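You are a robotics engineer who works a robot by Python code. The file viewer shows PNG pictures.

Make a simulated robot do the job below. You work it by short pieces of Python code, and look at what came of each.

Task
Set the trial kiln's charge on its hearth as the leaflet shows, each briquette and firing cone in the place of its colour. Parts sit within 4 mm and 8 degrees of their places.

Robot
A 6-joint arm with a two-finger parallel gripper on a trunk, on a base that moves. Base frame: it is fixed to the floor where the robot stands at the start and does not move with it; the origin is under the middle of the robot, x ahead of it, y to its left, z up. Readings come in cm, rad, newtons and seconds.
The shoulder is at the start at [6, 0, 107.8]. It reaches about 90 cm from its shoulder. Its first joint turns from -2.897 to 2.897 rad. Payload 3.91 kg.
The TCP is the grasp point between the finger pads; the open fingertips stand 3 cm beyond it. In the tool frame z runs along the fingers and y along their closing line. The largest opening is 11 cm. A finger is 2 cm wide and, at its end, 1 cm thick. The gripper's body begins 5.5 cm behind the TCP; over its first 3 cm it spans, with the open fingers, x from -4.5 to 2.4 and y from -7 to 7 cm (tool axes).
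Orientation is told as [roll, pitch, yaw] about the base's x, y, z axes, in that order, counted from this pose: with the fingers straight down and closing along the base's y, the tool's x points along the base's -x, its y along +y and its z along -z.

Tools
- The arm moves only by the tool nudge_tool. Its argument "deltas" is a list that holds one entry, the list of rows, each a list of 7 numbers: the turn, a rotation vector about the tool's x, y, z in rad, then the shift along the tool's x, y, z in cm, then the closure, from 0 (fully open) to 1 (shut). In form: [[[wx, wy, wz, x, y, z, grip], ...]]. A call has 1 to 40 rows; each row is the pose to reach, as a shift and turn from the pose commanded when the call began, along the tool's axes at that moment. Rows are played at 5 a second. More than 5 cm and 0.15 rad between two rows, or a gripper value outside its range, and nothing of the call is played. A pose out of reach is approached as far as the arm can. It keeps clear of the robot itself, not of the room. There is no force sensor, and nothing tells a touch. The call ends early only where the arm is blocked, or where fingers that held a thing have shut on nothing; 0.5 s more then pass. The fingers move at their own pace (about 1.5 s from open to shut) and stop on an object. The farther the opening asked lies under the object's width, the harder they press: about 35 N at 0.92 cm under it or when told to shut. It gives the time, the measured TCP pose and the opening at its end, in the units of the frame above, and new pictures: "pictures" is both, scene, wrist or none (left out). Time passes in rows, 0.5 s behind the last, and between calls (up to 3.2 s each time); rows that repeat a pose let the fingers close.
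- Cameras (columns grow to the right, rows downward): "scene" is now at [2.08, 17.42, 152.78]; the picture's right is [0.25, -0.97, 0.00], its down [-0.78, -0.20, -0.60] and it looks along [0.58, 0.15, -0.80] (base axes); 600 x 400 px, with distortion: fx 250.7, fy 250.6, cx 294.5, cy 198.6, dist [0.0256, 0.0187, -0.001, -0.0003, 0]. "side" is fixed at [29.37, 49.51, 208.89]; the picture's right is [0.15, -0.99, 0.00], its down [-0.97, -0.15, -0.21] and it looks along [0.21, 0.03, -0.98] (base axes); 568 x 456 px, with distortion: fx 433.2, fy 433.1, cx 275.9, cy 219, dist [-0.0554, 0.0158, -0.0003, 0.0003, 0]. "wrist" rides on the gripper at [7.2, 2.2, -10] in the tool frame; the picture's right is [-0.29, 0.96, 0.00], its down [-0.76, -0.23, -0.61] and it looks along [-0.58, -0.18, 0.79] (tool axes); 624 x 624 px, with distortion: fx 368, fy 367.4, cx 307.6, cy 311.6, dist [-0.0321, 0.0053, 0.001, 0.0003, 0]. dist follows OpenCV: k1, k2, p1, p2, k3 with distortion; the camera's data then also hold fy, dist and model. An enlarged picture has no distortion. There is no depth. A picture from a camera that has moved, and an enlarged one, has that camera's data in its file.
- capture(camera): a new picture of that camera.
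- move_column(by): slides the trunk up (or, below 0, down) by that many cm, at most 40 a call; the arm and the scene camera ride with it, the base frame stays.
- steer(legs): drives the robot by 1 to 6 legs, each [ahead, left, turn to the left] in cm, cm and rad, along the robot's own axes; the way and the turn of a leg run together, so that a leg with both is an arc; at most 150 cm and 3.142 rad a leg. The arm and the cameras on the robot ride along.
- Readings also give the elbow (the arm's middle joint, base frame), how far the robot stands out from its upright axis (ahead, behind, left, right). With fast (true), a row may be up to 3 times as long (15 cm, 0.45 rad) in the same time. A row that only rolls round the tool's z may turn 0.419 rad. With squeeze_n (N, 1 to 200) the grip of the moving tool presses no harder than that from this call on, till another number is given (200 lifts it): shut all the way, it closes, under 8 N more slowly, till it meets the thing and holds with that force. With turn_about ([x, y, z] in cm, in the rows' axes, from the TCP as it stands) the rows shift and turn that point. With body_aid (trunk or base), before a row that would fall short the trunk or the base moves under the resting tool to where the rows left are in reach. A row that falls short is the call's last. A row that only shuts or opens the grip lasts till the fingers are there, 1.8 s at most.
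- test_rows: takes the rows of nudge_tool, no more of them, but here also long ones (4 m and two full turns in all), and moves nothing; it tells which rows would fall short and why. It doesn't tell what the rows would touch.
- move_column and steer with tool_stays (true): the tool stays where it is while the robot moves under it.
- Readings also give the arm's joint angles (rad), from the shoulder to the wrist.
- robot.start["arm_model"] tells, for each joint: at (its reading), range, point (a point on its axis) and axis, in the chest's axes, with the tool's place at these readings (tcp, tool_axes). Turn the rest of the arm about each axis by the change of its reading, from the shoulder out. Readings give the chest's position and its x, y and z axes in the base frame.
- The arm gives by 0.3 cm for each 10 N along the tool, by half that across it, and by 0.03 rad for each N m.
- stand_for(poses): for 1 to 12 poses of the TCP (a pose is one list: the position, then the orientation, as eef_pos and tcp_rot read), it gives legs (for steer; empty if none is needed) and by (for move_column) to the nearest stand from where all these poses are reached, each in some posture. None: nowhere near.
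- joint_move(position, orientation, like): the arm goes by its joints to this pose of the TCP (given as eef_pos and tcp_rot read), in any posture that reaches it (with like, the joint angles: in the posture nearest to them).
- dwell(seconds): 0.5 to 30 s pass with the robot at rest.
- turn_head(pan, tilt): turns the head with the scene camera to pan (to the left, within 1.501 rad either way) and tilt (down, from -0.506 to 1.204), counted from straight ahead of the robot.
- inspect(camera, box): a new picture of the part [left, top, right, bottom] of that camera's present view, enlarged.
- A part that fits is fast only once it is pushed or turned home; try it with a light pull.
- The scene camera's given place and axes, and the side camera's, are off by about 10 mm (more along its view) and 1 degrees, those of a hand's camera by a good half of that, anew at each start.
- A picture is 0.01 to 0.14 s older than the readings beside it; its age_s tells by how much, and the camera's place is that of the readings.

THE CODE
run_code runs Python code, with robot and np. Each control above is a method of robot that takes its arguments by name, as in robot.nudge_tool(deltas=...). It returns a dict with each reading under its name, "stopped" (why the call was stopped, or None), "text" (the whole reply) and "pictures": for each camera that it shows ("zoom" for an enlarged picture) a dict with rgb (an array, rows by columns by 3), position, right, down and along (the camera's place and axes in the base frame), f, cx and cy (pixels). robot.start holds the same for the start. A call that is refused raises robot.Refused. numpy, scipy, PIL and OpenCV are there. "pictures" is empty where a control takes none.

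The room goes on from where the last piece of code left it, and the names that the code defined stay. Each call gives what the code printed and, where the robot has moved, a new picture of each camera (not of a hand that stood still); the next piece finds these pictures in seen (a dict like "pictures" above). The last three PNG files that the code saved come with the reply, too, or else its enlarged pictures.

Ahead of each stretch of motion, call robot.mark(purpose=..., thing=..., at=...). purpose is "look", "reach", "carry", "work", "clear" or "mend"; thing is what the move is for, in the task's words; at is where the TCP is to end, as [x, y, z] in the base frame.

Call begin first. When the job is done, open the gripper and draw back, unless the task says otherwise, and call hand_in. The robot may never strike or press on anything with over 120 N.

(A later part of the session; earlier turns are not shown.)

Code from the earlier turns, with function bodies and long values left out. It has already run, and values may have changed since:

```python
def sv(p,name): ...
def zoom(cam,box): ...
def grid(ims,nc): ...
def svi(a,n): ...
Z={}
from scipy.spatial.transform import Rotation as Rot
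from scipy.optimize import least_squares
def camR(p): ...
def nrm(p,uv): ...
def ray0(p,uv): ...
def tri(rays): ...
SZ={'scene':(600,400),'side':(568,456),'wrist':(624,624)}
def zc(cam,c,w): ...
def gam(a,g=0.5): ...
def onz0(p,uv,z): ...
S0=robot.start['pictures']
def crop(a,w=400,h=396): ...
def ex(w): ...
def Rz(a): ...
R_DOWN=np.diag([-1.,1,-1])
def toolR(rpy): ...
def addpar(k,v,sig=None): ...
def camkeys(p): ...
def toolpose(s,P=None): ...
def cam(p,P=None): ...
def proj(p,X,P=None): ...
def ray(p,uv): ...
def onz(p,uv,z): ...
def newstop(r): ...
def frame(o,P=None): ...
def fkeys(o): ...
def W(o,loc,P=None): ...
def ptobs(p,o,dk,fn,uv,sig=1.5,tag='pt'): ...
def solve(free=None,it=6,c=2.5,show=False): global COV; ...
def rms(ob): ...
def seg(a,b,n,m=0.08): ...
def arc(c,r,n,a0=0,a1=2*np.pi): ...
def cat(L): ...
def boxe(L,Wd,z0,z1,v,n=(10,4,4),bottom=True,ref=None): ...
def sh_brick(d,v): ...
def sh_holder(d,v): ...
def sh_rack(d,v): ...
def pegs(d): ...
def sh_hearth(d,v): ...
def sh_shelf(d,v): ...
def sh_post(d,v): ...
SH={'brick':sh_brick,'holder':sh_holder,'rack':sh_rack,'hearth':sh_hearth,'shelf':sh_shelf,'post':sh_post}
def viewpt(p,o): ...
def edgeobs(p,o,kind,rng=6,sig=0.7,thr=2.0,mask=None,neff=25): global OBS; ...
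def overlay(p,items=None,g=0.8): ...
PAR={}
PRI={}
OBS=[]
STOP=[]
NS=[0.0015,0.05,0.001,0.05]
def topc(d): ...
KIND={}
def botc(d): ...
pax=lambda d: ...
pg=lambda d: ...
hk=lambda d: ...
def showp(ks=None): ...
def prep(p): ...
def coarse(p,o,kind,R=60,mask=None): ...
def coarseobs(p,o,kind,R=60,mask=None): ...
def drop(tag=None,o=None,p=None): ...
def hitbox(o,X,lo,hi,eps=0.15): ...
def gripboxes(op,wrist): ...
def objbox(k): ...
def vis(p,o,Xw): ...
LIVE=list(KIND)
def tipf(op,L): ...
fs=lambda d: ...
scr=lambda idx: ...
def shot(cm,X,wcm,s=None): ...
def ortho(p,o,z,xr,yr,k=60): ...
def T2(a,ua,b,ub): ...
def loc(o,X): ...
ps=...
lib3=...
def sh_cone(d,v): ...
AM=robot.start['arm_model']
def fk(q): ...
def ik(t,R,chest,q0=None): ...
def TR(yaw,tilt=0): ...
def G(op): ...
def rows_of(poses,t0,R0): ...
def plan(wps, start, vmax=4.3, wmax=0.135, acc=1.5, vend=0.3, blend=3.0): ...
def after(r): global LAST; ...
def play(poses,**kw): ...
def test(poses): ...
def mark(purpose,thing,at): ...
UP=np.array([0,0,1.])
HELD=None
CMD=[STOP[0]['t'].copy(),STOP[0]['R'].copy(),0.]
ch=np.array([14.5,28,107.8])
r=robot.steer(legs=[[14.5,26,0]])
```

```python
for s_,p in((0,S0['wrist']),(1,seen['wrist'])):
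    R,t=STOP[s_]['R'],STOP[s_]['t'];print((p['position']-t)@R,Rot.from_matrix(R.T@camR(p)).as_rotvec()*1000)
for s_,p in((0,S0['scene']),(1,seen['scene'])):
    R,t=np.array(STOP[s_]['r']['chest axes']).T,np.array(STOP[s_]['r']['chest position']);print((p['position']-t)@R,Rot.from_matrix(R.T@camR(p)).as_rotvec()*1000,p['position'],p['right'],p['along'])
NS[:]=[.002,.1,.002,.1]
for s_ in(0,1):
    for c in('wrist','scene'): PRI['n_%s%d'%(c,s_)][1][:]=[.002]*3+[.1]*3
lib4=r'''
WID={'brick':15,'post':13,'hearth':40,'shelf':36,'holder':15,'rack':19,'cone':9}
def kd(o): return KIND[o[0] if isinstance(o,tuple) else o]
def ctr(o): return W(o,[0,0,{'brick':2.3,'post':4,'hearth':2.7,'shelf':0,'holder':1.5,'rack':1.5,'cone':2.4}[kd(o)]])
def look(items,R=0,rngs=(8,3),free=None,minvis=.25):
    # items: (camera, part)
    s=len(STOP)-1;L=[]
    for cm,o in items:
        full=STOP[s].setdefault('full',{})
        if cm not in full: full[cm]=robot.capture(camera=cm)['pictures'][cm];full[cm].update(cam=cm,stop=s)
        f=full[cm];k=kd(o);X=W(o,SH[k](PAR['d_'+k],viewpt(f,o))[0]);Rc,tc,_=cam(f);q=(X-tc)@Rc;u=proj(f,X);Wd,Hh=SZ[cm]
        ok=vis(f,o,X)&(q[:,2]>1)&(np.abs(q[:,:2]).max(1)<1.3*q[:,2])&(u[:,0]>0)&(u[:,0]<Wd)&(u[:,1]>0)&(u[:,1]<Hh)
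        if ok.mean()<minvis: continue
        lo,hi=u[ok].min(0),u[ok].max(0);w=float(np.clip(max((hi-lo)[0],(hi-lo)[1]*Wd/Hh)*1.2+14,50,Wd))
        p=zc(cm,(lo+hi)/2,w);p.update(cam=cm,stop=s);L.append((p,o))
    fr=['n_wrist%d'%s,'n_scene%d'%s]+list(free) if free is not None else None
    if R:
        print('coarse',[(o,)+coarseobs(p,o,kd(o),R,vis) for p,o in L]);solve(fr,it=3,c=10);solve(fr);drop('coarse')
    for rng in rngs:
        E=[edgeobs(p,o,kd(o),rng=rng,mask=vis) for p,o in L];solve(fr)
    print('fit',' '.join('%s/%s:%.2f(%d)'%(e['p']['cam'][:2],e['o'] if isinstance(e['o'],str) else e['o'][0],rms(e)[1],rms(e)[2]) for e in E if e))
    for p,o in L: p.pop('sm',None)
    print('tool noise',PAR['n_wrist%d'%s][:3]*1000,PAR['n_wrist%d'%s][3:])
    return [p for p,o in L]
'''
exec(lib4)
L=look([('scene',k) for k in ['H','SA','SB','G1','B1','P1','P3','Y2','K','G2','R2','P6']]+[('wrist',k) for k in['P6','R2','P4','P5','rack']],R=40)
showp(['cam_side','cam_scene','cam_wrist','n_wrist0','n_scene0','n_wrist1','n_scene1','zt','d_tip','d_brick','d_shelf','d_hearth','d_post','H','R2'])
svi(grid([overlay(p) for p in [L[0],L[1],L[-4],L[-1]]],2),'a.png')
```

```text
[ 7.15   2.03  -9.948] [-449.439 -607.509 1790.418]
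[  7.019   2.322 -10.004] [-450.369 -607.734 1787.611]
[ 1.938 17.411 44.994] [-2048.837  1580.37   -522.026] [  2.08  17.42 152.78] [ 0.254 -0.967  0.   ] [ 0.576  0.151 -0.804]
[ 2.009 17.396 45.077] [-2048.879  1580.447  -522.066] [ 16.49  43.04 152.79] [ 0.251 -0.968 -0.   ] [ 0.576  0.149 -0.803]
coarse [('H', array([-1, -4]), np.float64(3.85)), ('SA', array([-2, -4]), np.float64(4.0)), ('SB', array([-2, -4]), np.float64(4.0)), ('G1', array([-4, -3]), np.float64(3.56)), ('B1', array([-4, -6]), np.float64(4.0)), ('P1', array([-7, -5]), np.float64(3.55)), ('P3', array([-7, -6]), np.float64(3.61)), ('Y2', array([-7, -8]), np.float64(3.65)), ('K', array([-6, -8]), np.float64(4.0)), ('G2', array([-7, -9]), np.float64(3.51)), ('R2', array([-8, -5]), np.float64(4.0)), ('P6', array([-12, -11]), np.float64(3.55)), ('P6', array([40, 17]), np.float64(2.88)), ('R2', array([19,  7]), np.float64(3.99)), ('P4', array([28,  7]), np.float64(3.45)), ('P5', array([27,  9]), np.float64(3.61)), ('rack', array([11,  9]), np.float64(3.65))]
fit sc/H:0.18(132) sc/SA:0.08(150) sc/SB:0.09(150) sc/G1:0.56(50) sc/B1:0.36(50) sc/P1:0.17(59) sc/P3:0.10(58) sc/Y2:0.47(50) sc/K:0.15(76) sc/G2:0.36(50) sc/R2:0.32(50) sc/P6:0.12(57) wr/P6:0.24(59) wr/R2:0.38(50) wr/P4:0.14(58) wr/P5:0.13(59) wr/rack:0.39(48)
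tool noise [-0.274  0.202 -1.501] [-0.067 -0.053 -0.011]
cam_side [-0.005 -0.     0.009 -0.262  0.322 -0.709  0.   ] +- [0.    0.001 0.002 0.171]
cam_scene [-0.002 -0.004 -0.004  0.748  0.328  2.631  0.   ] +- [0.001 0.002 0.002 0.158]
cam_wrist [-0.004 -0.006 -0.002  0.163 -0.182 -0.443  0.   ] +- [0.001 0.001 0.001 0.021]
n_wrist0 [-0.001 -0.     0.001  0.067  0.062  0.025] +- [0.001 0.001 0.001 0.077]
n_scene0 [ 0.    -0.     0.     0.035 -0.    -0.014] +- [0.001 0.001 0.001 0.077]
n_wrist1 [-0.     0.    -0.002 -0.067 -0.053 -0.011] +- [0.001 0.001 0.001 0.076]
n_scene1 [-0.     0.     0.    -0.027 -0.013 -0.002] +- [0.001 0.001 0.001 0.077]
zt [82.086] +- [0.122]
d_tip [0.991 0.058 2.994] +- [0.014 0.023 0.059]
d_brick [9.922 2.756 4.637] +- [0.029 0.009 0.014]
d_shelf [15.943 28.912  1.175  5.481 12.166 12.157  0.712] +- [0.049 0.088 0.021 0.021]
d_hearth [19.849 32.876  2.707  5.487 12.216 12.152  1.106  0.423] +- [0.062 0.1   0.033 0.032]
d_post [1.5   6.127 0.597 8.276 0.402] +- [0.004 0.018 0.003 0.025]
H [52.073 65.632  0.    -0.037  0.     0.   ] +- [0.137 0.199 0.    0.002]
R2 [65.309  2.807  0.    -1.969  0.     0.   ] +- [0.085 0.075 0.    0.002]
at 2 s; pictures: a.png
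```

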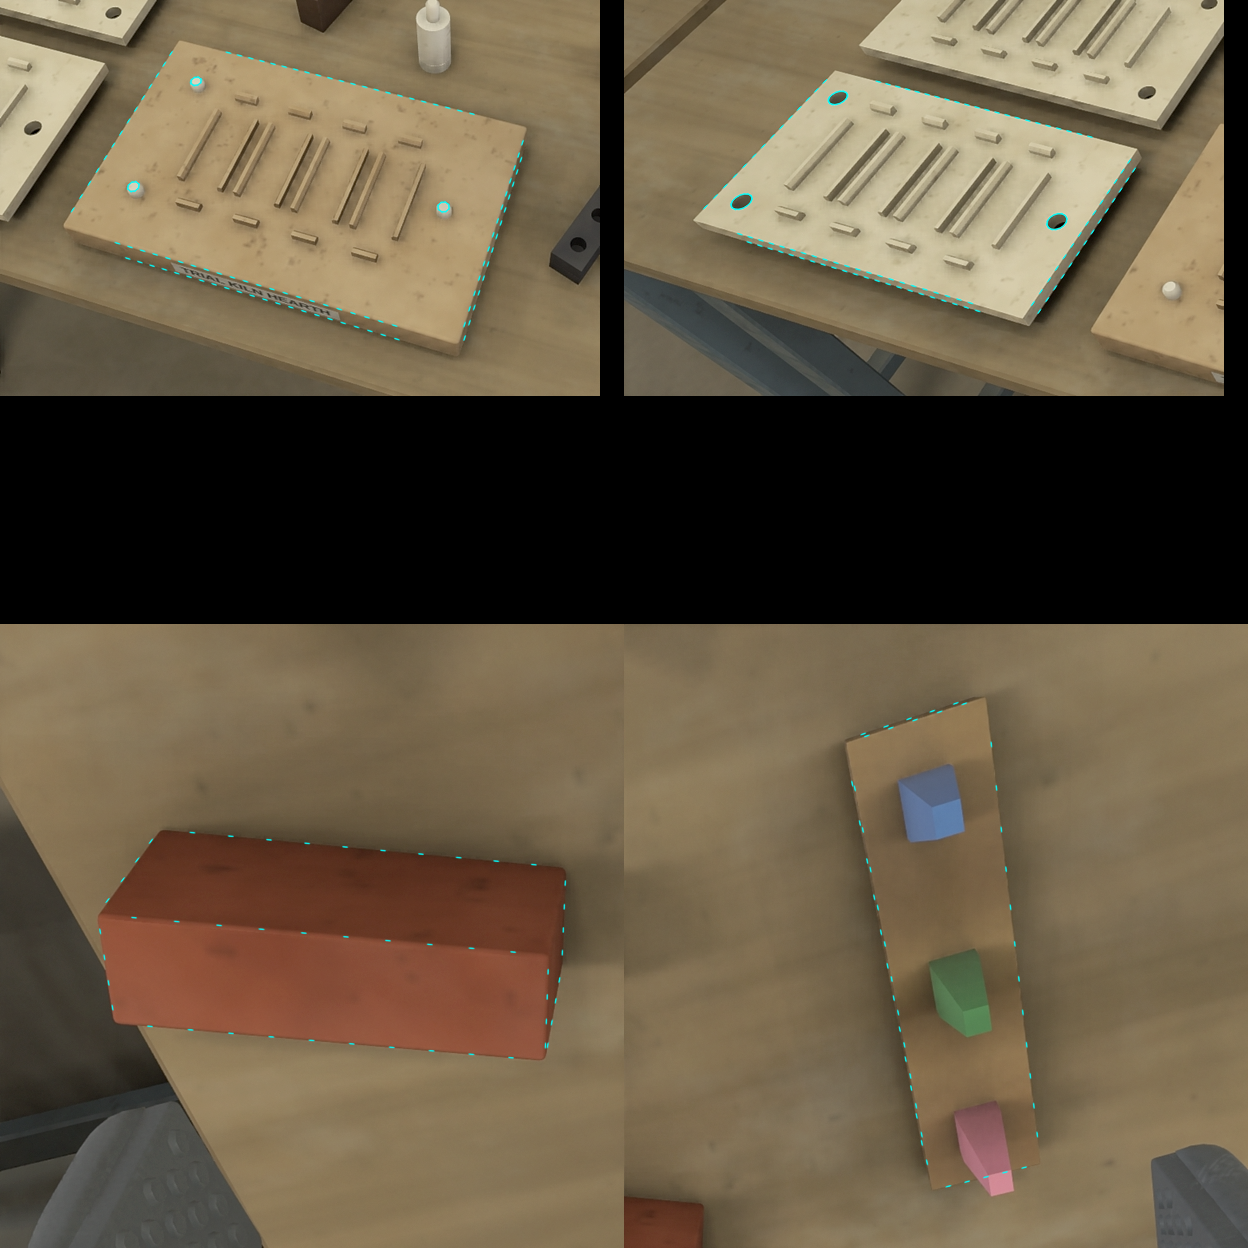

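```python
for a,b in((S0['wrist'],S0['scene']),(seen['wrist'],seen['scene']),(STOP[1]['full']['wrist'],STOP[1]['full']['scene'])):
    print((a['position']-b['position'])@camR(b),Rot.from_matrix(camR(b).T@camR(a)).as_rotvec()*1000)
STOP[0].setdefault('full',{})['wrist']=S0['wrist']
BH=4.65;GZ=BH+3-2.1   # TCP over a briquette's foot: tips 2.1 cm down its sides
yaw=PAR['R2'][3]+np.pi;tg=W('R2',[0,0,GZ])
mark('reach','red briquette',tg)
ps_=plan([(tg+UP*9,TR(yaw),G(4.6)),(tg+UP*4,TR(yaw),G(4.6))],CMD);print(len(ps_),test(ps_))
s=play(ps_)
L=look([('wrist','R2'),('wrist','P5'),('wrist','P4'),('wrist','P6'),('wrist','rack'),('scene','H'),('scene','K')],R=40)
p=STOP[s]['full']['wrist'];R,t=STOP[s]['R'],STOP[s]['t'];print((p['position']-t)@R,Rot.from_matrix(R.T@camR(p)).as_rotvec()*1000)
svi(grid([overlay(p) for p in L[:2]],2),'a.png')
```

```text
[35.138 -1.115 45.268] [ -453.471    21.493 -2663.973]
[35.096 -1.2   45.265] [ -453.195    19.642 -2666.193]
[35.096 -1.2   45.265] [ -453.195    19.642 -2666.193]
12 every row is in reach
stop 2 t 5.4 tcp [65.48, 2.89, 91.73] [0.002, 0.0, 1.17] open 4.61 | meas-cmd [0.171 0.083 0.094] [ 0.001  0.002 -0.003] | q [ 0.46  0.84  0.    1.36  0.    0.95 -1.64] 
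coarse [('R2', array([ 6, -9]), np.float64(3.89)), ('P6', array([ 13, -16]), np.float64(2.88)), ('rack', array([ 33, -22]), np.float64(3.22)), ('H', array([ 0, -1]), np.float64(3.93)), ('K', array([-2, -3]), np.float64(4.0))]
fit wr/R2:0.41(50) wr/P6:0.15(57) wr/rack:0.30(16) sc/H:0.15(132) sc/K:0.06(76)
tool noise [0.333 0.506 0.067] [0.135 0.029 0.067]
[ 7.071  2.226 -9.846] [-452.059 -607.043 1790.031]
at 5 s; pictures: scene, wrist, side, a.png
```

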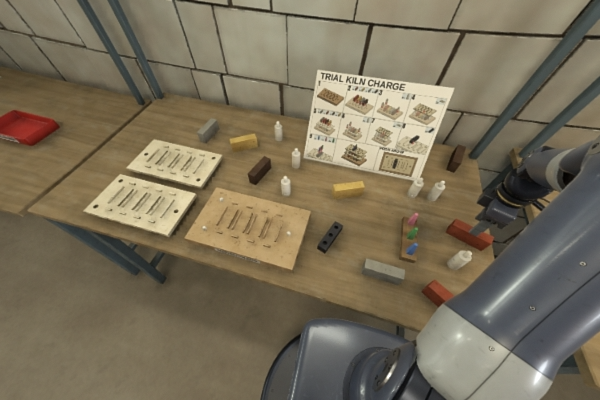

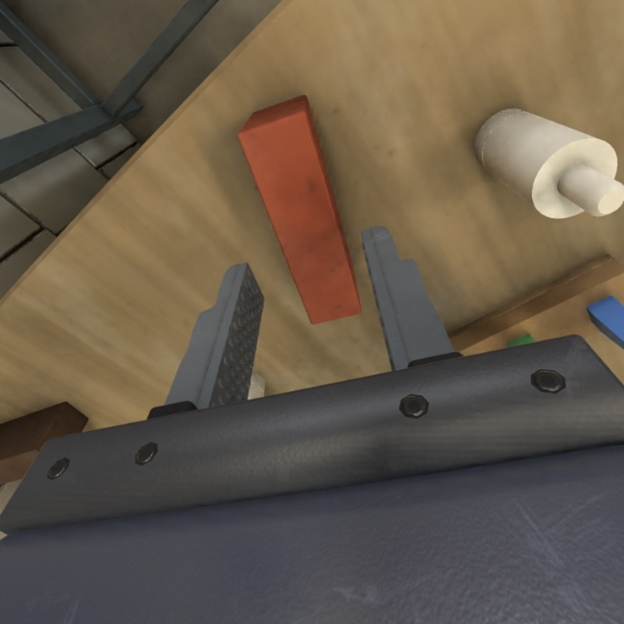

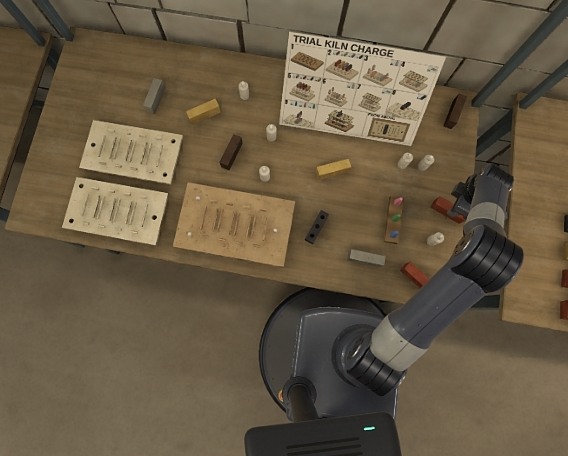

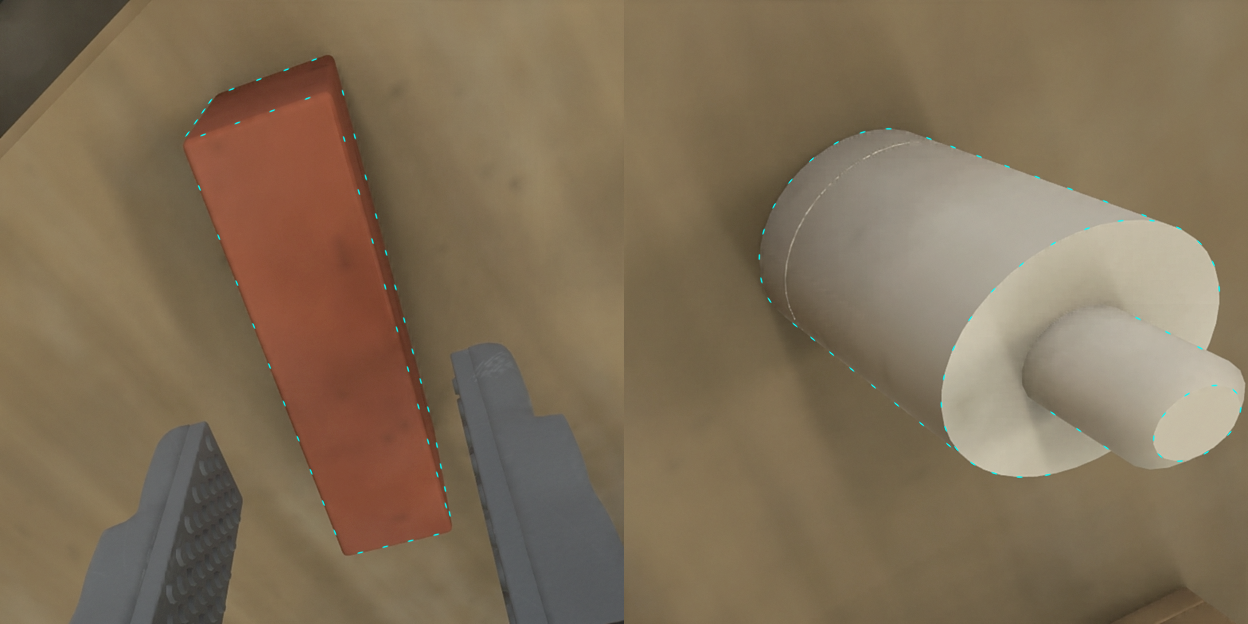

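```python
lib5=r'''
M_R=Rot.from_rotvec([-.4506,-.6074,1.7894]).as_matrix();M_t=np.array([7.17,2.2,-9.97])
def setbycam(s):
    st=STOP[s];f=st.setdefault('full',{})
    if 'wrist' not in f: f['wrist']=robot.capture(camera='wrist')['pictures']['wrist'];f['wrist'].update(cam='wrist',stop=s)
    p=f['wrist'];R=camR(p)@M_R.T;t=p['position']-R@M_t;st['R'],st['t']=R,t
    Re,te=toolR(st['r']['tcp_rot']),np.array(st['r']['eef_pos']);m=np.r_[Rot.from_matrix(R.T@Re).as_rotvec(),(te-t)@R]
    OBS.append(dict(keys=['mount'],f=lambda P:(P['mount']-m)/np.array([.0015]*3+[.08]*3),tag='eef',o=None,p=None,sig=1))
def toolpose(s,P=None):
    P=P or PAR;n=P['n_wrist%d'%s];t,R=STOP[s]['t'],STOP[s]['R'];m=P['mount'];Q=ex(n[:3])@R
    return Q@ex(m[:3]),t+n[3:]+Q@m[3:]
def fkeys(o):
    if isinstance(o,tuple): return ['mount','n_wrist%d'%o[1]]+([] if o[0]=='tool' else [o[0]])
    return [o,'zt']
def after(r):
    global LAST
    LAST=r;s=newstop(r);setbycam(s);STOP[s]['live']=[k for k in LIVE]+([(HELD[1],s)] if HELD else []);STOP[s]['cmd']=[np.copy(c) for c in CMD];R,t=toolpose(s)
    print('stop',s,'t',r['time_s'],'tcp',t,r['tcp_rot'],'open',r['opening'],'| meas-cmd',t-CMD[0],Rot.from_matrix(R@CMD[1].T).as_rotvec()*1000,'| q',np.round(r['joint angles'],2),'trunk',r['trunk travel left (down, up)'][1],'STOPPED '+r['text'] if r['stopped'] else '')
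    if r['stopped']: raise RuntimeError('stopped')
    return s
'''
exec(lib5);addpar('mount',np.zeros(6),[.005]*3+[.1]*3)
for s_ in range(3): setbycam(s_)
for ob in OBS:
    if ob['tag']=='g': ob['keys'].append('mount')
def cost(): return sum(ob.get('w',1)*(6.25*np.log1p((ob['f'](PAR)/2.5)**2)).sum() for ob in OBS)+sum((((PAR[k]-PRI[k][0])/PRI[k][1])**2).sum() for k in PAR)
ptobs(L[0],('tool',2),'d_tip',tipf(4.6,[(1,-1),(-1,-1),(1,1)]),[(206,421),(243,499),(451,353)],sig=1.5,tag='g')
for a,b in((.002,.1),(.0003,.015)):
    for s_ in range(3):
        for c in('wrist','scene'): PRI['n_%s%d'%(c,s_)][1][:]=[a]*3+[b]*3
    solve();print(a,b,cost());showp(['cam_wrist','mount','n_wrist0','n_wrist1','n_wrist2','n_scene0','n_scene1','n_scene2','zt','d_tip','d_shelf','d_post','H','R2'])
print(toolpose(2)[1]-CMD[0],[round(rms(o)[0],2) for o in OBS if o['tag'] in('g','eef')])
```

```text
0.002 0.1 870.2510398559667
cam_wrist [-0.004 -0.007 -0.001 -0.032 -0.175 -0.486  0.   ] +- [0.001 0.001 0.001 0.047]
mount [-0.     0.     0.     0.073 -0.01  -0.031] +- [0.001 0.001 0.001 0.041]
n_wrist0 [-0.001 -0.     0.001  0.038  0.059  0.002] +- [0.001 0.001 0.001 0.069]
n_wrist1 [-0.     0.    -0.001 -0.048 -0.034 -0.035] +- [0.001 0.001 0.001 0.064]
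n_wrist2 [ 0.     0.001  0.     0.013 -0.013  0.046] +- [0.001 0.001 0.001 0.068]
n_scene0 [ 0.    -0.     0.     0.013 -0.014 -0.029] +- [0.001 0.001 0.001 0.073]
n_scene1 [ 0.     0.    -0.    -0.002 -0.004 -0.016] +- [0.001 0.001 0.001 0.069]
n_scene2 [-0.     0.     0.    -0.004  0.003  0.029] +- [0.001 0.001 0.001 0.082]
zt [82.047] +- [0.111]
d_tip [0.984 0.075 2.995] +- [0.012 0.017 0.059]
d_shelf [15.967 28.955  1.177  5.49  12.184 12.176  0.713] +- [0.042 0.074 0.021 0.019]
d_post [1.502 6.136 0.598 8.289 0.403] +- [0.004 0.016 0.002 0.021]
H [52.072 65.552  0.    -0.038  0.     0.   ] +- [0.129 0.165 0.    0.002]
R2 [65.256  2.615  0.    -1.969  0.     0.   ] +- [0.073 0.07  0.    0.002]
0.0003 0.015 903.1457465099447
cam_wrist [-0.004 -0.008 -0.    -0.061 -0.199 -0.546  0.   ] +- [0.    0.    0.001 0.02 ]
mount [-0.     0.     0.     0.113 -0.038 -0.03 ] +- [0.001 0.001 0.001 0.025]
n_wrist0 [ 0.    -0.     0.     0.008  0.018  0.007] +- [0.    0.    0.    0.013]
n_wrist1 [-0.     0.    -0.001 -0.012 -0.015 -0.023] +- [0.    0.    0.    0.013]
n_wrist2 [ 0.     0.     0.     0.004 -0.002  0.016] +- [0.    0.    0.    0.014]
n_scene0 [-0.    -0.    -0.    -0.009 -0.022  0.   ] +- [0.    0.    0.    0.013]
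n_scene1 [ 0.     0.     0.     0.011  0.02  -0.002] +- [0.    0.    0.    0.013]
n_scene2 [ 0.     0.     0.    -0.002  0.001  0.001] +- [0.    0.    0.    0.014]
zt [81.997] +- [0.081]
d_tip [0.986 0.089 2.997] +- [0.012 0.014 0.059]
d_shelf [16.013 29.037  1.179  5.505 12.218 12.21   0.715] +- [0.018 0.029 0.02  0.015]
d_post [1.506 6.153 0.6   8.311 0.403] +- [0.001 0.006 0.002 0.007]
H [52.066 65.685  0.    -0.038  0.     0.   ] +- [0.04  0.038 0.    0.001]
R2 [65.262  2.575  0.    -1.97   0.     0.   ] +- [0.018 0.018 0.    0.001]
[0.175 0.073 0.019] [0.57, 3.2, 1.32, 1.13, 0.23, 0.18, 0.75, 0.38, 0.36, 0.75, 1.31, 0.72, 0.63, 0.62]
at 5 s; pictures: none, as the robot has not moved
```

```python
NS[:]=[.0008,.04,.0006,.03]
for s_ in range(3):
    PRI['n_wrist%d'%s_][1][:]=[NS[0]]*3+[NS[1]]*3;PRI['n_scene%d'%s_][1][:]=[NS[2]]*3+[NS[3]]*3
solve()
lib6=r'''
def sync():
    R,t=toolpose(len(STOP)-1);CMD[0],CMD[1]=t,R
def hold(k):
    global HELD
    s=len(STOP)-1;R,t=toolpose(s);Ro,to=frame(k);B=R@R_DOWN;Q=B.T@Ro
    z=Q[:,2];ax=np.cross([0,0,1],z);w=ax/max(np.linalg.norm(ax),1e-9)*np.arccos(np.clip(z[2],-1,1));Y=ex(w).T@Q;v=np.r_[B.T@(to-t),np.arctan2(Y[1,0],Y[0,0]),w[0],w[1]]
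    n='h%d_%s'%(s,k);addpar(n,v,[.3,.3,.2,.05 if KIND[k]!='post' else 1e-5,.03,.03]);KIND[n]=KIND[k];LIVE.remove(k);HELD=(k,n);print('in hand',v)
def held(): return (HELD[1],len(STOP)-1)
def tool_for(Ro,to):
    s=len(STOP)-1;R,t=toolpose(s);Rh,th=frame(held());Q=Ro@Rh.T
    return to+Q@(t-th),Q@R
def grip(k,t,R,g=1.,**kw):
    sync();ps=plan([(t+(CMD[0]-t)[2]*.55*UP,R,CMD[2]),(t,R,CMD[2])],CMD,blend=1,acc=1.)
    play(ps+[(t,R,g)],**kw);hold(k)
def slot(base,i): return W(base,[0,(1.5-i)*5.0,PAR['d_hearth'][2] if base=='H' else 0])
def arch(a,b,z,Ra,Rb,ga,gb): return [(np.r_[a[:2],z],Ra,ga),(np.r_[b[:2],z],Rb,gb),(b,Rb,gb)]
def carry(Ro,to,z,h,name,via=None):
    t,R=tool_for(Ro,to);mark('carry',name,t);w=arch(CMD[0],t+UP*h,z,CMD[1],R,CMD[2],CMD[2])
    if via: w[1:1]=via
    ps=plan(w,CMD,blend=4);m=test(ps);assert m.startswith('every row is in reach'),m
    return play(ps)
'''
exec(lib6)
grip('R2',W('R2',[0,0,GZ]),TR(PAR['R2'][3]+np.pi))
assert 2.3<LAST['opening']<3
carry(frame('H')[0]@Rz(np.pi),slot('H',0),100,1.8,'red briquette')
L=look([('wrist',held()),('scene',held()),('side',held()),('wrist','H'),('scene','H'),('wrist','P3'),('wrist','B1'),('scene','SA')],R=30)
print(PAR[HELD[1]],COV[HELD[1]]);print(loc('H',frame(held())[1]))
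svi(grid([overlay(p) for p in L[:4]],2),'a.png')
```

```text
stop 3 t 7.2 tcp [65.041  2.493 87.57 ] [-0.001, 0.002, 1.176] open 2.74 | meas-cmd [-0.219 -0.104  0.003] [-0.154 -0.015  2.73 ] | q [ 0.48  0.91  0.    1.38  0.    0.85 -1.65] trunk 7.2 
in hand [ 0.181 -0.161 -5.553  3.139  0.    -0.   ]
stop 4 t 13.2 tcp [51.666 73.191 91.81 ] [-0.009, -0.001, -0.032] open 2.74 | meas-cmd [-0.526 -0.106 -0.26 ] [-7.933  1.419  5.695] | q [-0.99  0.98  0.    1.07 -0.    1.1   1.02] trunk 7.2 
coarse [(('h3_R2', 4), array([ 5, -8]), np.float64(3.83)), (('h3_R2', 4), array([-8, -2]), np.float64(3.93)), ('H', array([-2, -2]), np.float64(4.0)), ('H', array([1, 0]), np.float64(3.95)), ('SA', array([-1, -2]), np.float64(4.0))]
fit wr/h3_R2:0.38(30) sc/h3_R2:0.38(33) wr/H:0.21(52) sc/H:0.42(61) sc/SA:0.06(114)
tool noise [-0.05  -0.333  0.069] [0.013 0.02  0.009]
[ 0.088  0.001 -5.514  3.142  0.002 -0.002] [0.022 0.012 0.067 0.002 0.002 0.002]
[-0.551  7.6    4.266]
at 13 s; pictures: scene, wrist, side, a.png
```

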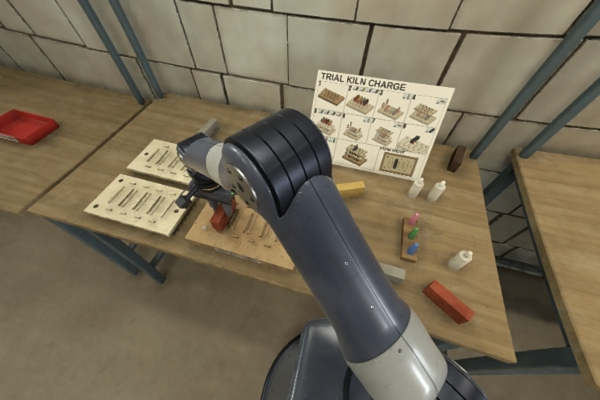

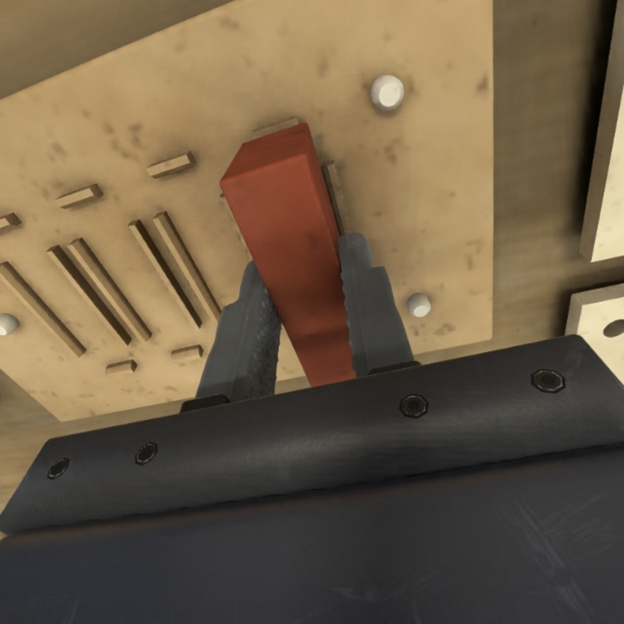

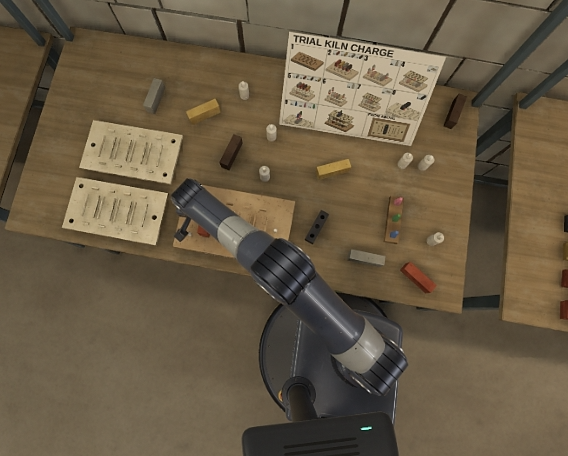

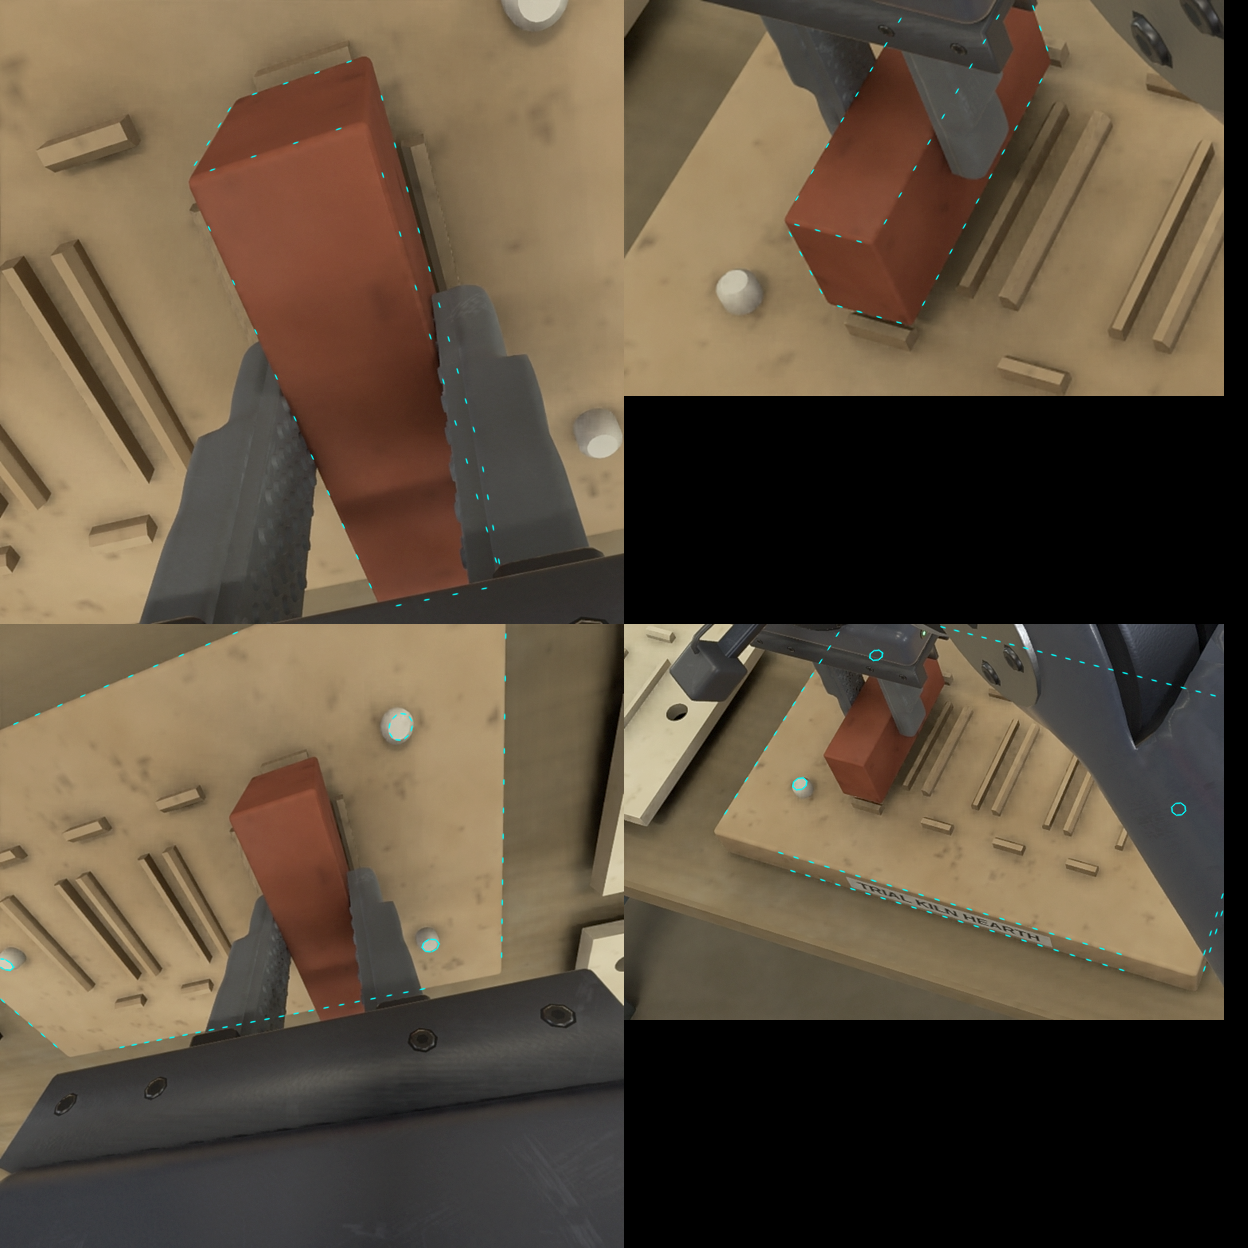

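```python
print(seen['wrist']['position'],STOP[4]['full']['wrist']['position'],seen['wrist']['along'],STOP[4]['full']['wrist']['along'])
R2_,t2_=toolpose(2);QA=STOP[2]['cmd'][1]@R2_.T
def tf(c,Q,a,b): c[0]=Q@(c[0]-a)+b;c[1]=Q@c[1]
for c in(STOP[3]['cmd'],STOP[4]['cmd'],CMD): tf(c,QA,t2_,STOP[2]['cmd'][0])
def err(s):
    R,t=toolpose(s);c=STOP[s]['cmd'];return np.r_[t-c[0],Rot.from_matrix(R@c[1].T).as_rotvec()]
for s_ in range(1,5):
    st=STOP[s_];Rf,tf_,_=fk(st['r']['joint angles']);C=np.array(st['r']['chest axes']).T
    print(s_,err(s_)*[1,1,1,1e3,1e3,1e3],'fk-meas',C@tf_+[14.45,25.64,107.79]-toolpose(s_)[1],Rot.from_matrix(C@Rf@toolpose(s_)[0].T).as_rotvec()*1e3,st['r']['chest position'],st['r']['chest axes'],st['r']['joint angles'])
print([STOP[s_]['full']['scene']['position'] for s_ in(1,2,4)])
```

```text
[ 44.67  75.7  101.74] [ 44.67  75.7  101.74] [ 0.576 -0.2   -0.793] [ 0.576 -0.2   -0.793]
1 [ 0.033  0.088  0.028 -1.397  0.421  0.255] fk-meas [-0.071 -0.043 -0.018] [-0.242  0.182  0.121] [14.41, 25.66, 107.71] [[1.0, -0.0033, -0.0003], [0.0033, 1.0, 0.0002], [0.0003, -0.0002, 1.0]] [0.291, 0.375, 0.0, 1.573, -0.002, 1.196, -0.29]
2 [ 0.17   0.124  0.043  2.014  2.763 -3.24 ] fk-meas [-0.057 -0.055  0.035] [-0.606 -0.255 -0.279] [14.56, 25.74, 107.86] [[1.0, -0.0034, -0.0009], [0.0034, 1.0, 0.0001], [0.0009, -0.0001, 1.0]] [0.464, 0.838, 0.0, 1.36, 0.0, 0.946, -1.637]
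3 [-0.076  0.063  0.048  1.751  2.364 -0.501] fk-meas [-0.053 -0.006 -0.045] [ 1.279 -1.444 -1.232] [14.55, 25.73, 107.86] [[1.0, -0.0034, -0.0008], [0.0034, 1.0, 0.0002], [0.0008, -0.0002, 1.0]] [0.475, 0.911, 0.0, 1.381, 0.002, 0.848, -1.653]
4 [-0.088  0.107 -0.027 -6.379  3.802  2.52 ] fk-meas [-0.042 -0.215  0.136] [-0.052 -1.793 -1.371] [14.41, 25.93, 107.83] [[1.0, -0.0033, -0.0006], [0.0033, 1.0, -0.0018], [0.0006, 0.0018, 1.0]] [-0.993, 0.977, 0.0, 1.072, -0.005, 1.098, 1.023]
[array([ 16.49,  43.04, 152.79]), array([ 16.58,  43.05, 152.79]), array([ 16.54,  43.34, 152.75])]
at 13 s; pictures: none, as the robot has not moved
```

```python
CH=np.array([14.5,25.68,107.79]);CY=Rz(-.0033)
def qof(t,R,q0): return ik(CY.T@(t-CH),CY.T@R,np.zeros(3),q0)[0]
def jerr(ss):
    for s_ in ss:
        st=STOP[s_];q=np.array(st['r']['joint angles']);qc=qof(st['cmd'][0],st['cmd'][1],q);R,t=toolpose(s_);qm=qof(t,R,q)
        print(s_,'read-cmd',np.round((q-qc)*1e3,1)[[0,1,3,4,5,6]],'cam-cmd',np.round((qm-qc)*1e3,1)[[0,1,3,4,5,6]],'moved',np.round((q-STOP[s_-1]['r']['joint angles'])*1e3)[[0,1,3,4,5,6]])
jerr(range(1,5))
```

```text
1 read-cmd [-3.  -0.8  0.2 -2.   0.3  3.4] cam-cmd [-3.  -0.2 -0.6 -1.6  0.9  3.4] moved [ 0.  1.  0. -2.  0.  1.]
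2 read-cmd [-3.4  0.8 -6.6  0.6  7.8  6.5] cam-cmd [-3.5  2.6 -6.9  0.7  7.6  6.3] moved [  173.   463.  -213.     2.  -250. -1347.]
3 read-cmd [-0.2 -2.3  2.9  3.3  0.8 -0.3] cam-cmd [-0.2 -1.7  1.5  0.6  3.1  0.3] moved [ 11.  73.  21.   2. -98. -16.]
4 read-cmd [-1.1 -2.8 -2.  -1.5  9.4  0.7] cam-cmd [-2.4  5.1 -9.3 -0.3 11.6  0. ] moved [-1468.    66.  -309.    -7.   250.  2676.]
at 13 s; pictures: none, as the robot has not moved
```

```python
OFF=np.array([-.04,.09,0.])
def lower(Ro,to,name,h0=1.2,press=.05,off=None,v=.45,n=1,**kw):
    t,R=tool_for(Ro,to);t=t-(OFF if off is None else off);mark('carry',name,t)
    ps=plan([(t+UP*h0,R,CMD[2],.8),(t-UP*press,R,CMD[2],v)],CMD,blend=.2,acc=.6,vend=.15)
    return play(ps+[ps[-1]]*n,**kw)
def report(base,tgt):
    R,t=frame(held());Rb,tb=frame(base);print('part - place',(t-tgt)@Rb,'rot',Rot.from_matrix(Rb.T@R).as_euler('xyz'),'in hand',PAR[HELD[1]])
s=lower(frame('H')[0]@Rz(np.pi),slot('H',0),'red briquette');jerr([s])
L=look([('wrist',held()),('scene',held()),('wrist','H'),('scene','H'),('scene','SA')],free=[HELD[1]])
report('H',slot('H',0));svi(grid([overlay(p) for p in L[:2]],2),'a.png')
```

```text
stop 5 t 14.3 tcp [52.184 73.088 90.411] [-0.002, 0.003, -0.037] open 2.74 | meas-cmd [-0.116  0.095  0.244] [ 0.767 -0.387 -0.894] | q [-0.98  1.    0.    1.07  0.    1.07  1.01] trunk 7.2 
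5 read-cmd [  0.7 -10.2   5.   -1.1   0.8  -2. ] cam-cmd [-2.6 -4.  -0.5  0.1  3.7  3.4] moved [ 12.  25.   1.   5. -32.  -9.]
fit wr/h3_R2:0.36(30) sc/h3_R2:0.60(33) wr/H:0.22(36) sc/H:0.57(56) sc/SA:0.06(116)
tool noise [ 0.554 -0.44   1.158] [ 0.07  -0.051 -0.011]
part - place [ 0.002 -0.033  0.186] rot [-0.003  0.001 -3.14 ] in hand [ 0.09   0.006 -5.512  3.143  0.004 -0.003]
at 14 s; pictures: scene, wrist, side, a.png
```

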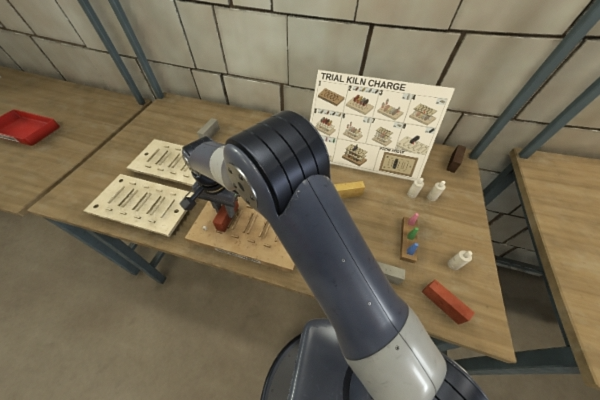

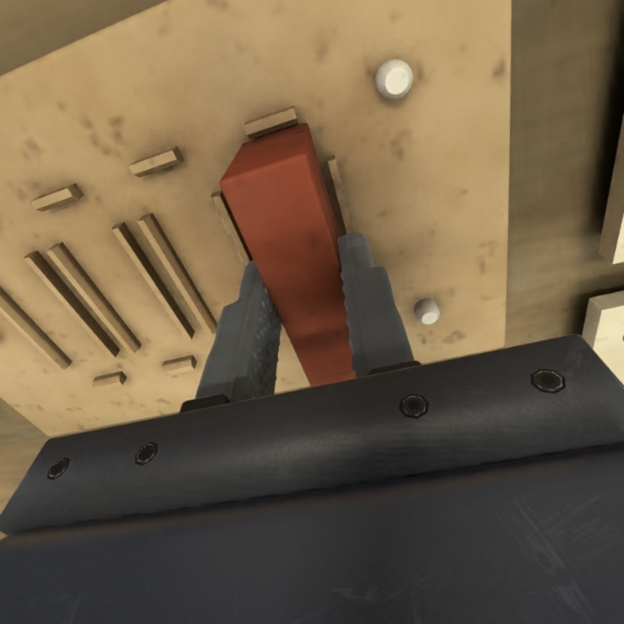

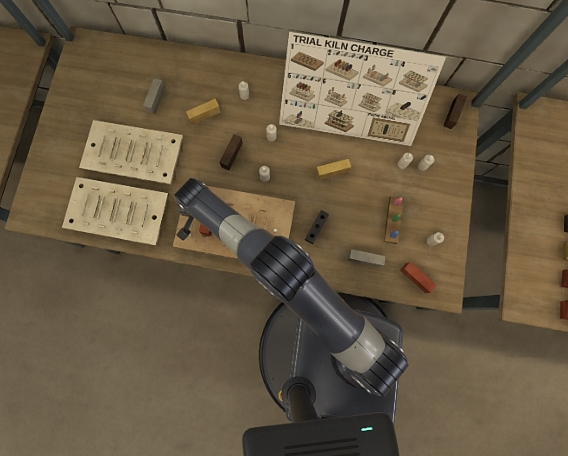

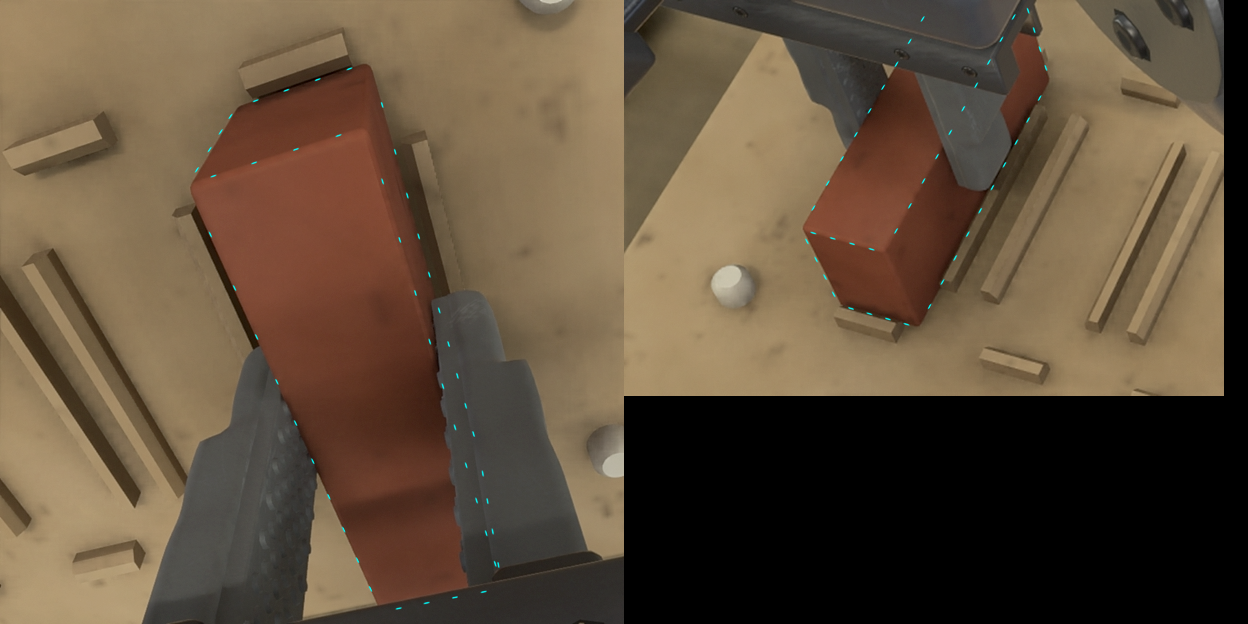

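```python
lib7=r'''
def ribs(z,e):
    h,yo,hl,xe,pit=e;E=[]
    for i in range(4):
        c=(1.5-i)*pit
        for s in(1,-1):
            E+=[seg((-hl,c+s*yo,z+h),(hl,c+s*yo,z+h),5),seg((s*xe,c-1,z+h),(s*xe,c+1,z+h),3,.2)]
    return E
def sh_hearth(d,v): return cat(boxe(d[0],d[1],0,d[2],v,n=(22,14,0),ref=(10,16))+[arc((x,y,d[2]+d[6]),d[7],8) for x,y in pegs(d)]+ribs(d[2],d[8:13]))
def sh_shelf(d,v): return cat(boxe(d[0],d[1],-d[2],0,v,n=(18,22,0),ref=(8,14))+[arc((x,y,0),d[6],14) for x,y in pegs(d)]+ribs(0,d[7:12]))
def release(op,name,sig=None):
    global HELD
    k=HELD[0];R,t=frame(held());n=k+'p';addpar(n,[t[0],t[1],t[2]-PAR['zt'][0],np.arctan2(R[1,0],R[0,0]),0,0],sig or [.5,.5,.3,.1 if KIND[k]!='post' else 1e-5,.02,.02]);KIND[n]=KIND[k];LIVE.append(n);HELD=None
    mark('clear',name,CMD[0]);play([(CMD[0],CMD[1],G(op))])
def reach(t,R,op,z,h,name,via=None):
    mark('reach',name,t);w=arch(CMD[0],t-OFF+UP*h,z,CMD[1],R,CMD[2],G(op))
    if via: w[1:1]=via
    ps=plan(w,CMD,blend=3);m=test(ps);assert m.startswith('every row is in reach'),m
    return play(ps)
def grip(k,t,R,g=1.,off=None,**kw):
    t=t-(OFF if off is None else off);ps=plan([(t+(CMD[0]-t)[2]*.6*UP,R,CMD[2]),(t,R,CMD[2])],CMD,blend=1,acc=1.)
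    play(ps+[(t,R,g)],**kw);hold(k)
'''
exec(lib7)
old=[(ob['p'],ob['o'],ob['kind']) for ob in OBS if ob['tag']=='edge' and ob['kind'] in('hearth','shelf')]
OBS[:]=[ob for ob in OBS if not(ob['tag']=='edge' and ob['kind'] in('hearth','shelf'))]
SH['hearth'],SH['shelf']=sh_hearth,sh_shelf
addpar('d_hearth',np.r_[PAR['d_hearth'],.8,2.02,3.5,5.62,5.0],.3);addpar('d_shelf',np.r_[PAR['d_shelf'],.7,2.02,3.5,5.62,5.0],.3)
for rng in(3,2):
    for p,o,k in old: edgeobs(p,o,k,rng=rng,mask=vis,neff=40)
    solve()
showp(['d_hearth','d_shelf','H','zt']);report('H',slot('H',0))
release(3.9,'red briquette')
reach(W('Y2',[0,0,GZ]),TR(PAR['Y2'][3]),4.6,98,4,'yellow briquette')
L=look([('wrist','Y2'),('scene','R2p'),('side','R2p'),('wrist','P4'),('wrist','K'),('scene','H'),('side','H'),('scene','SA')],R=20)
print(loc('H',frame('R2p')[1]),PAR['R2p']);svi(grid([overlay(p) for p in L[:3]+L[-3:-2]],2),'a.png')
```

```text
d_hearth [19.86  32.952  2.661  5.496 12.241 12.157  1.132  0.432  0.824  2.014  3.5    5.643  5.004] +- [0.02  0.022 0.021 0.012]
d_shelf [15.975 28.969  1.183  5.493 12.19  12.183  0.713  0.718  2.01   3.5    5.7    4.99 ] +- [0.015 0.024 0.017 0.012]
H [52.014 65.596  0.    -0.038  0.     0.   ] +- [0.037 0.035 0.    0.001]
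zt [82.053] +- [0.075]
part - place [ 0.029 -0.041  0.181] rot [-0.003  0.001 -3.14 ] in hand [ 0.093  0.003 -5.532  3.143  0.005 -0.003]
stop 6 t 15.2 tcp [52.151 72.997 90.165] [-0.002, 0.003, -0.037] open 3.95 | meas-cmd [-0.149  0.004 -0.002] [-0.329  2.767  0.515] | q [-0.98  1.01  0.    1.08  0.    1.06  1.01] trunk 7.2 
stop 7 t 18.8 tcp [72.818 38.716 91.577] [0.0, 0.0, -1.155] open 4.54 | meas-cmd [-0.123  0.093 -0.026] [0.862 1.651 3.938] | q [-0.24  0.91  0.    1.21  0.    1.02  1.4 ] trunk 7.2 
coarse [('Y2', array([-1, -7]), np.float64(3.63)), ('R2p', array([ 0, -2]), np.float64(4.0)), ('R2p', array([2, 1]), np.float64(3.95)), ('H', array([0, 0]), np.float64(3.84)), ('H', array([ 0, -1]), np.float64(3.82)), ('SA', array([-1, -1]), np.float64(3.77))]
fit wr/Y2:0.30(50) sc/R2p:0.38(50) si/R2p:0.46(50) sc/H:0.21(187) si/H:0.21(188) sc/SA:0.08(224)
tool noise [-0.211  0.427  0.067] [ 0.023 -0.053  0.064]
[-0.047  7.386  2.974] [52.27  73.024  2.974  3.111  0.     0.002]
at 19 s; pictures: scene, wrist, side, a.png
```

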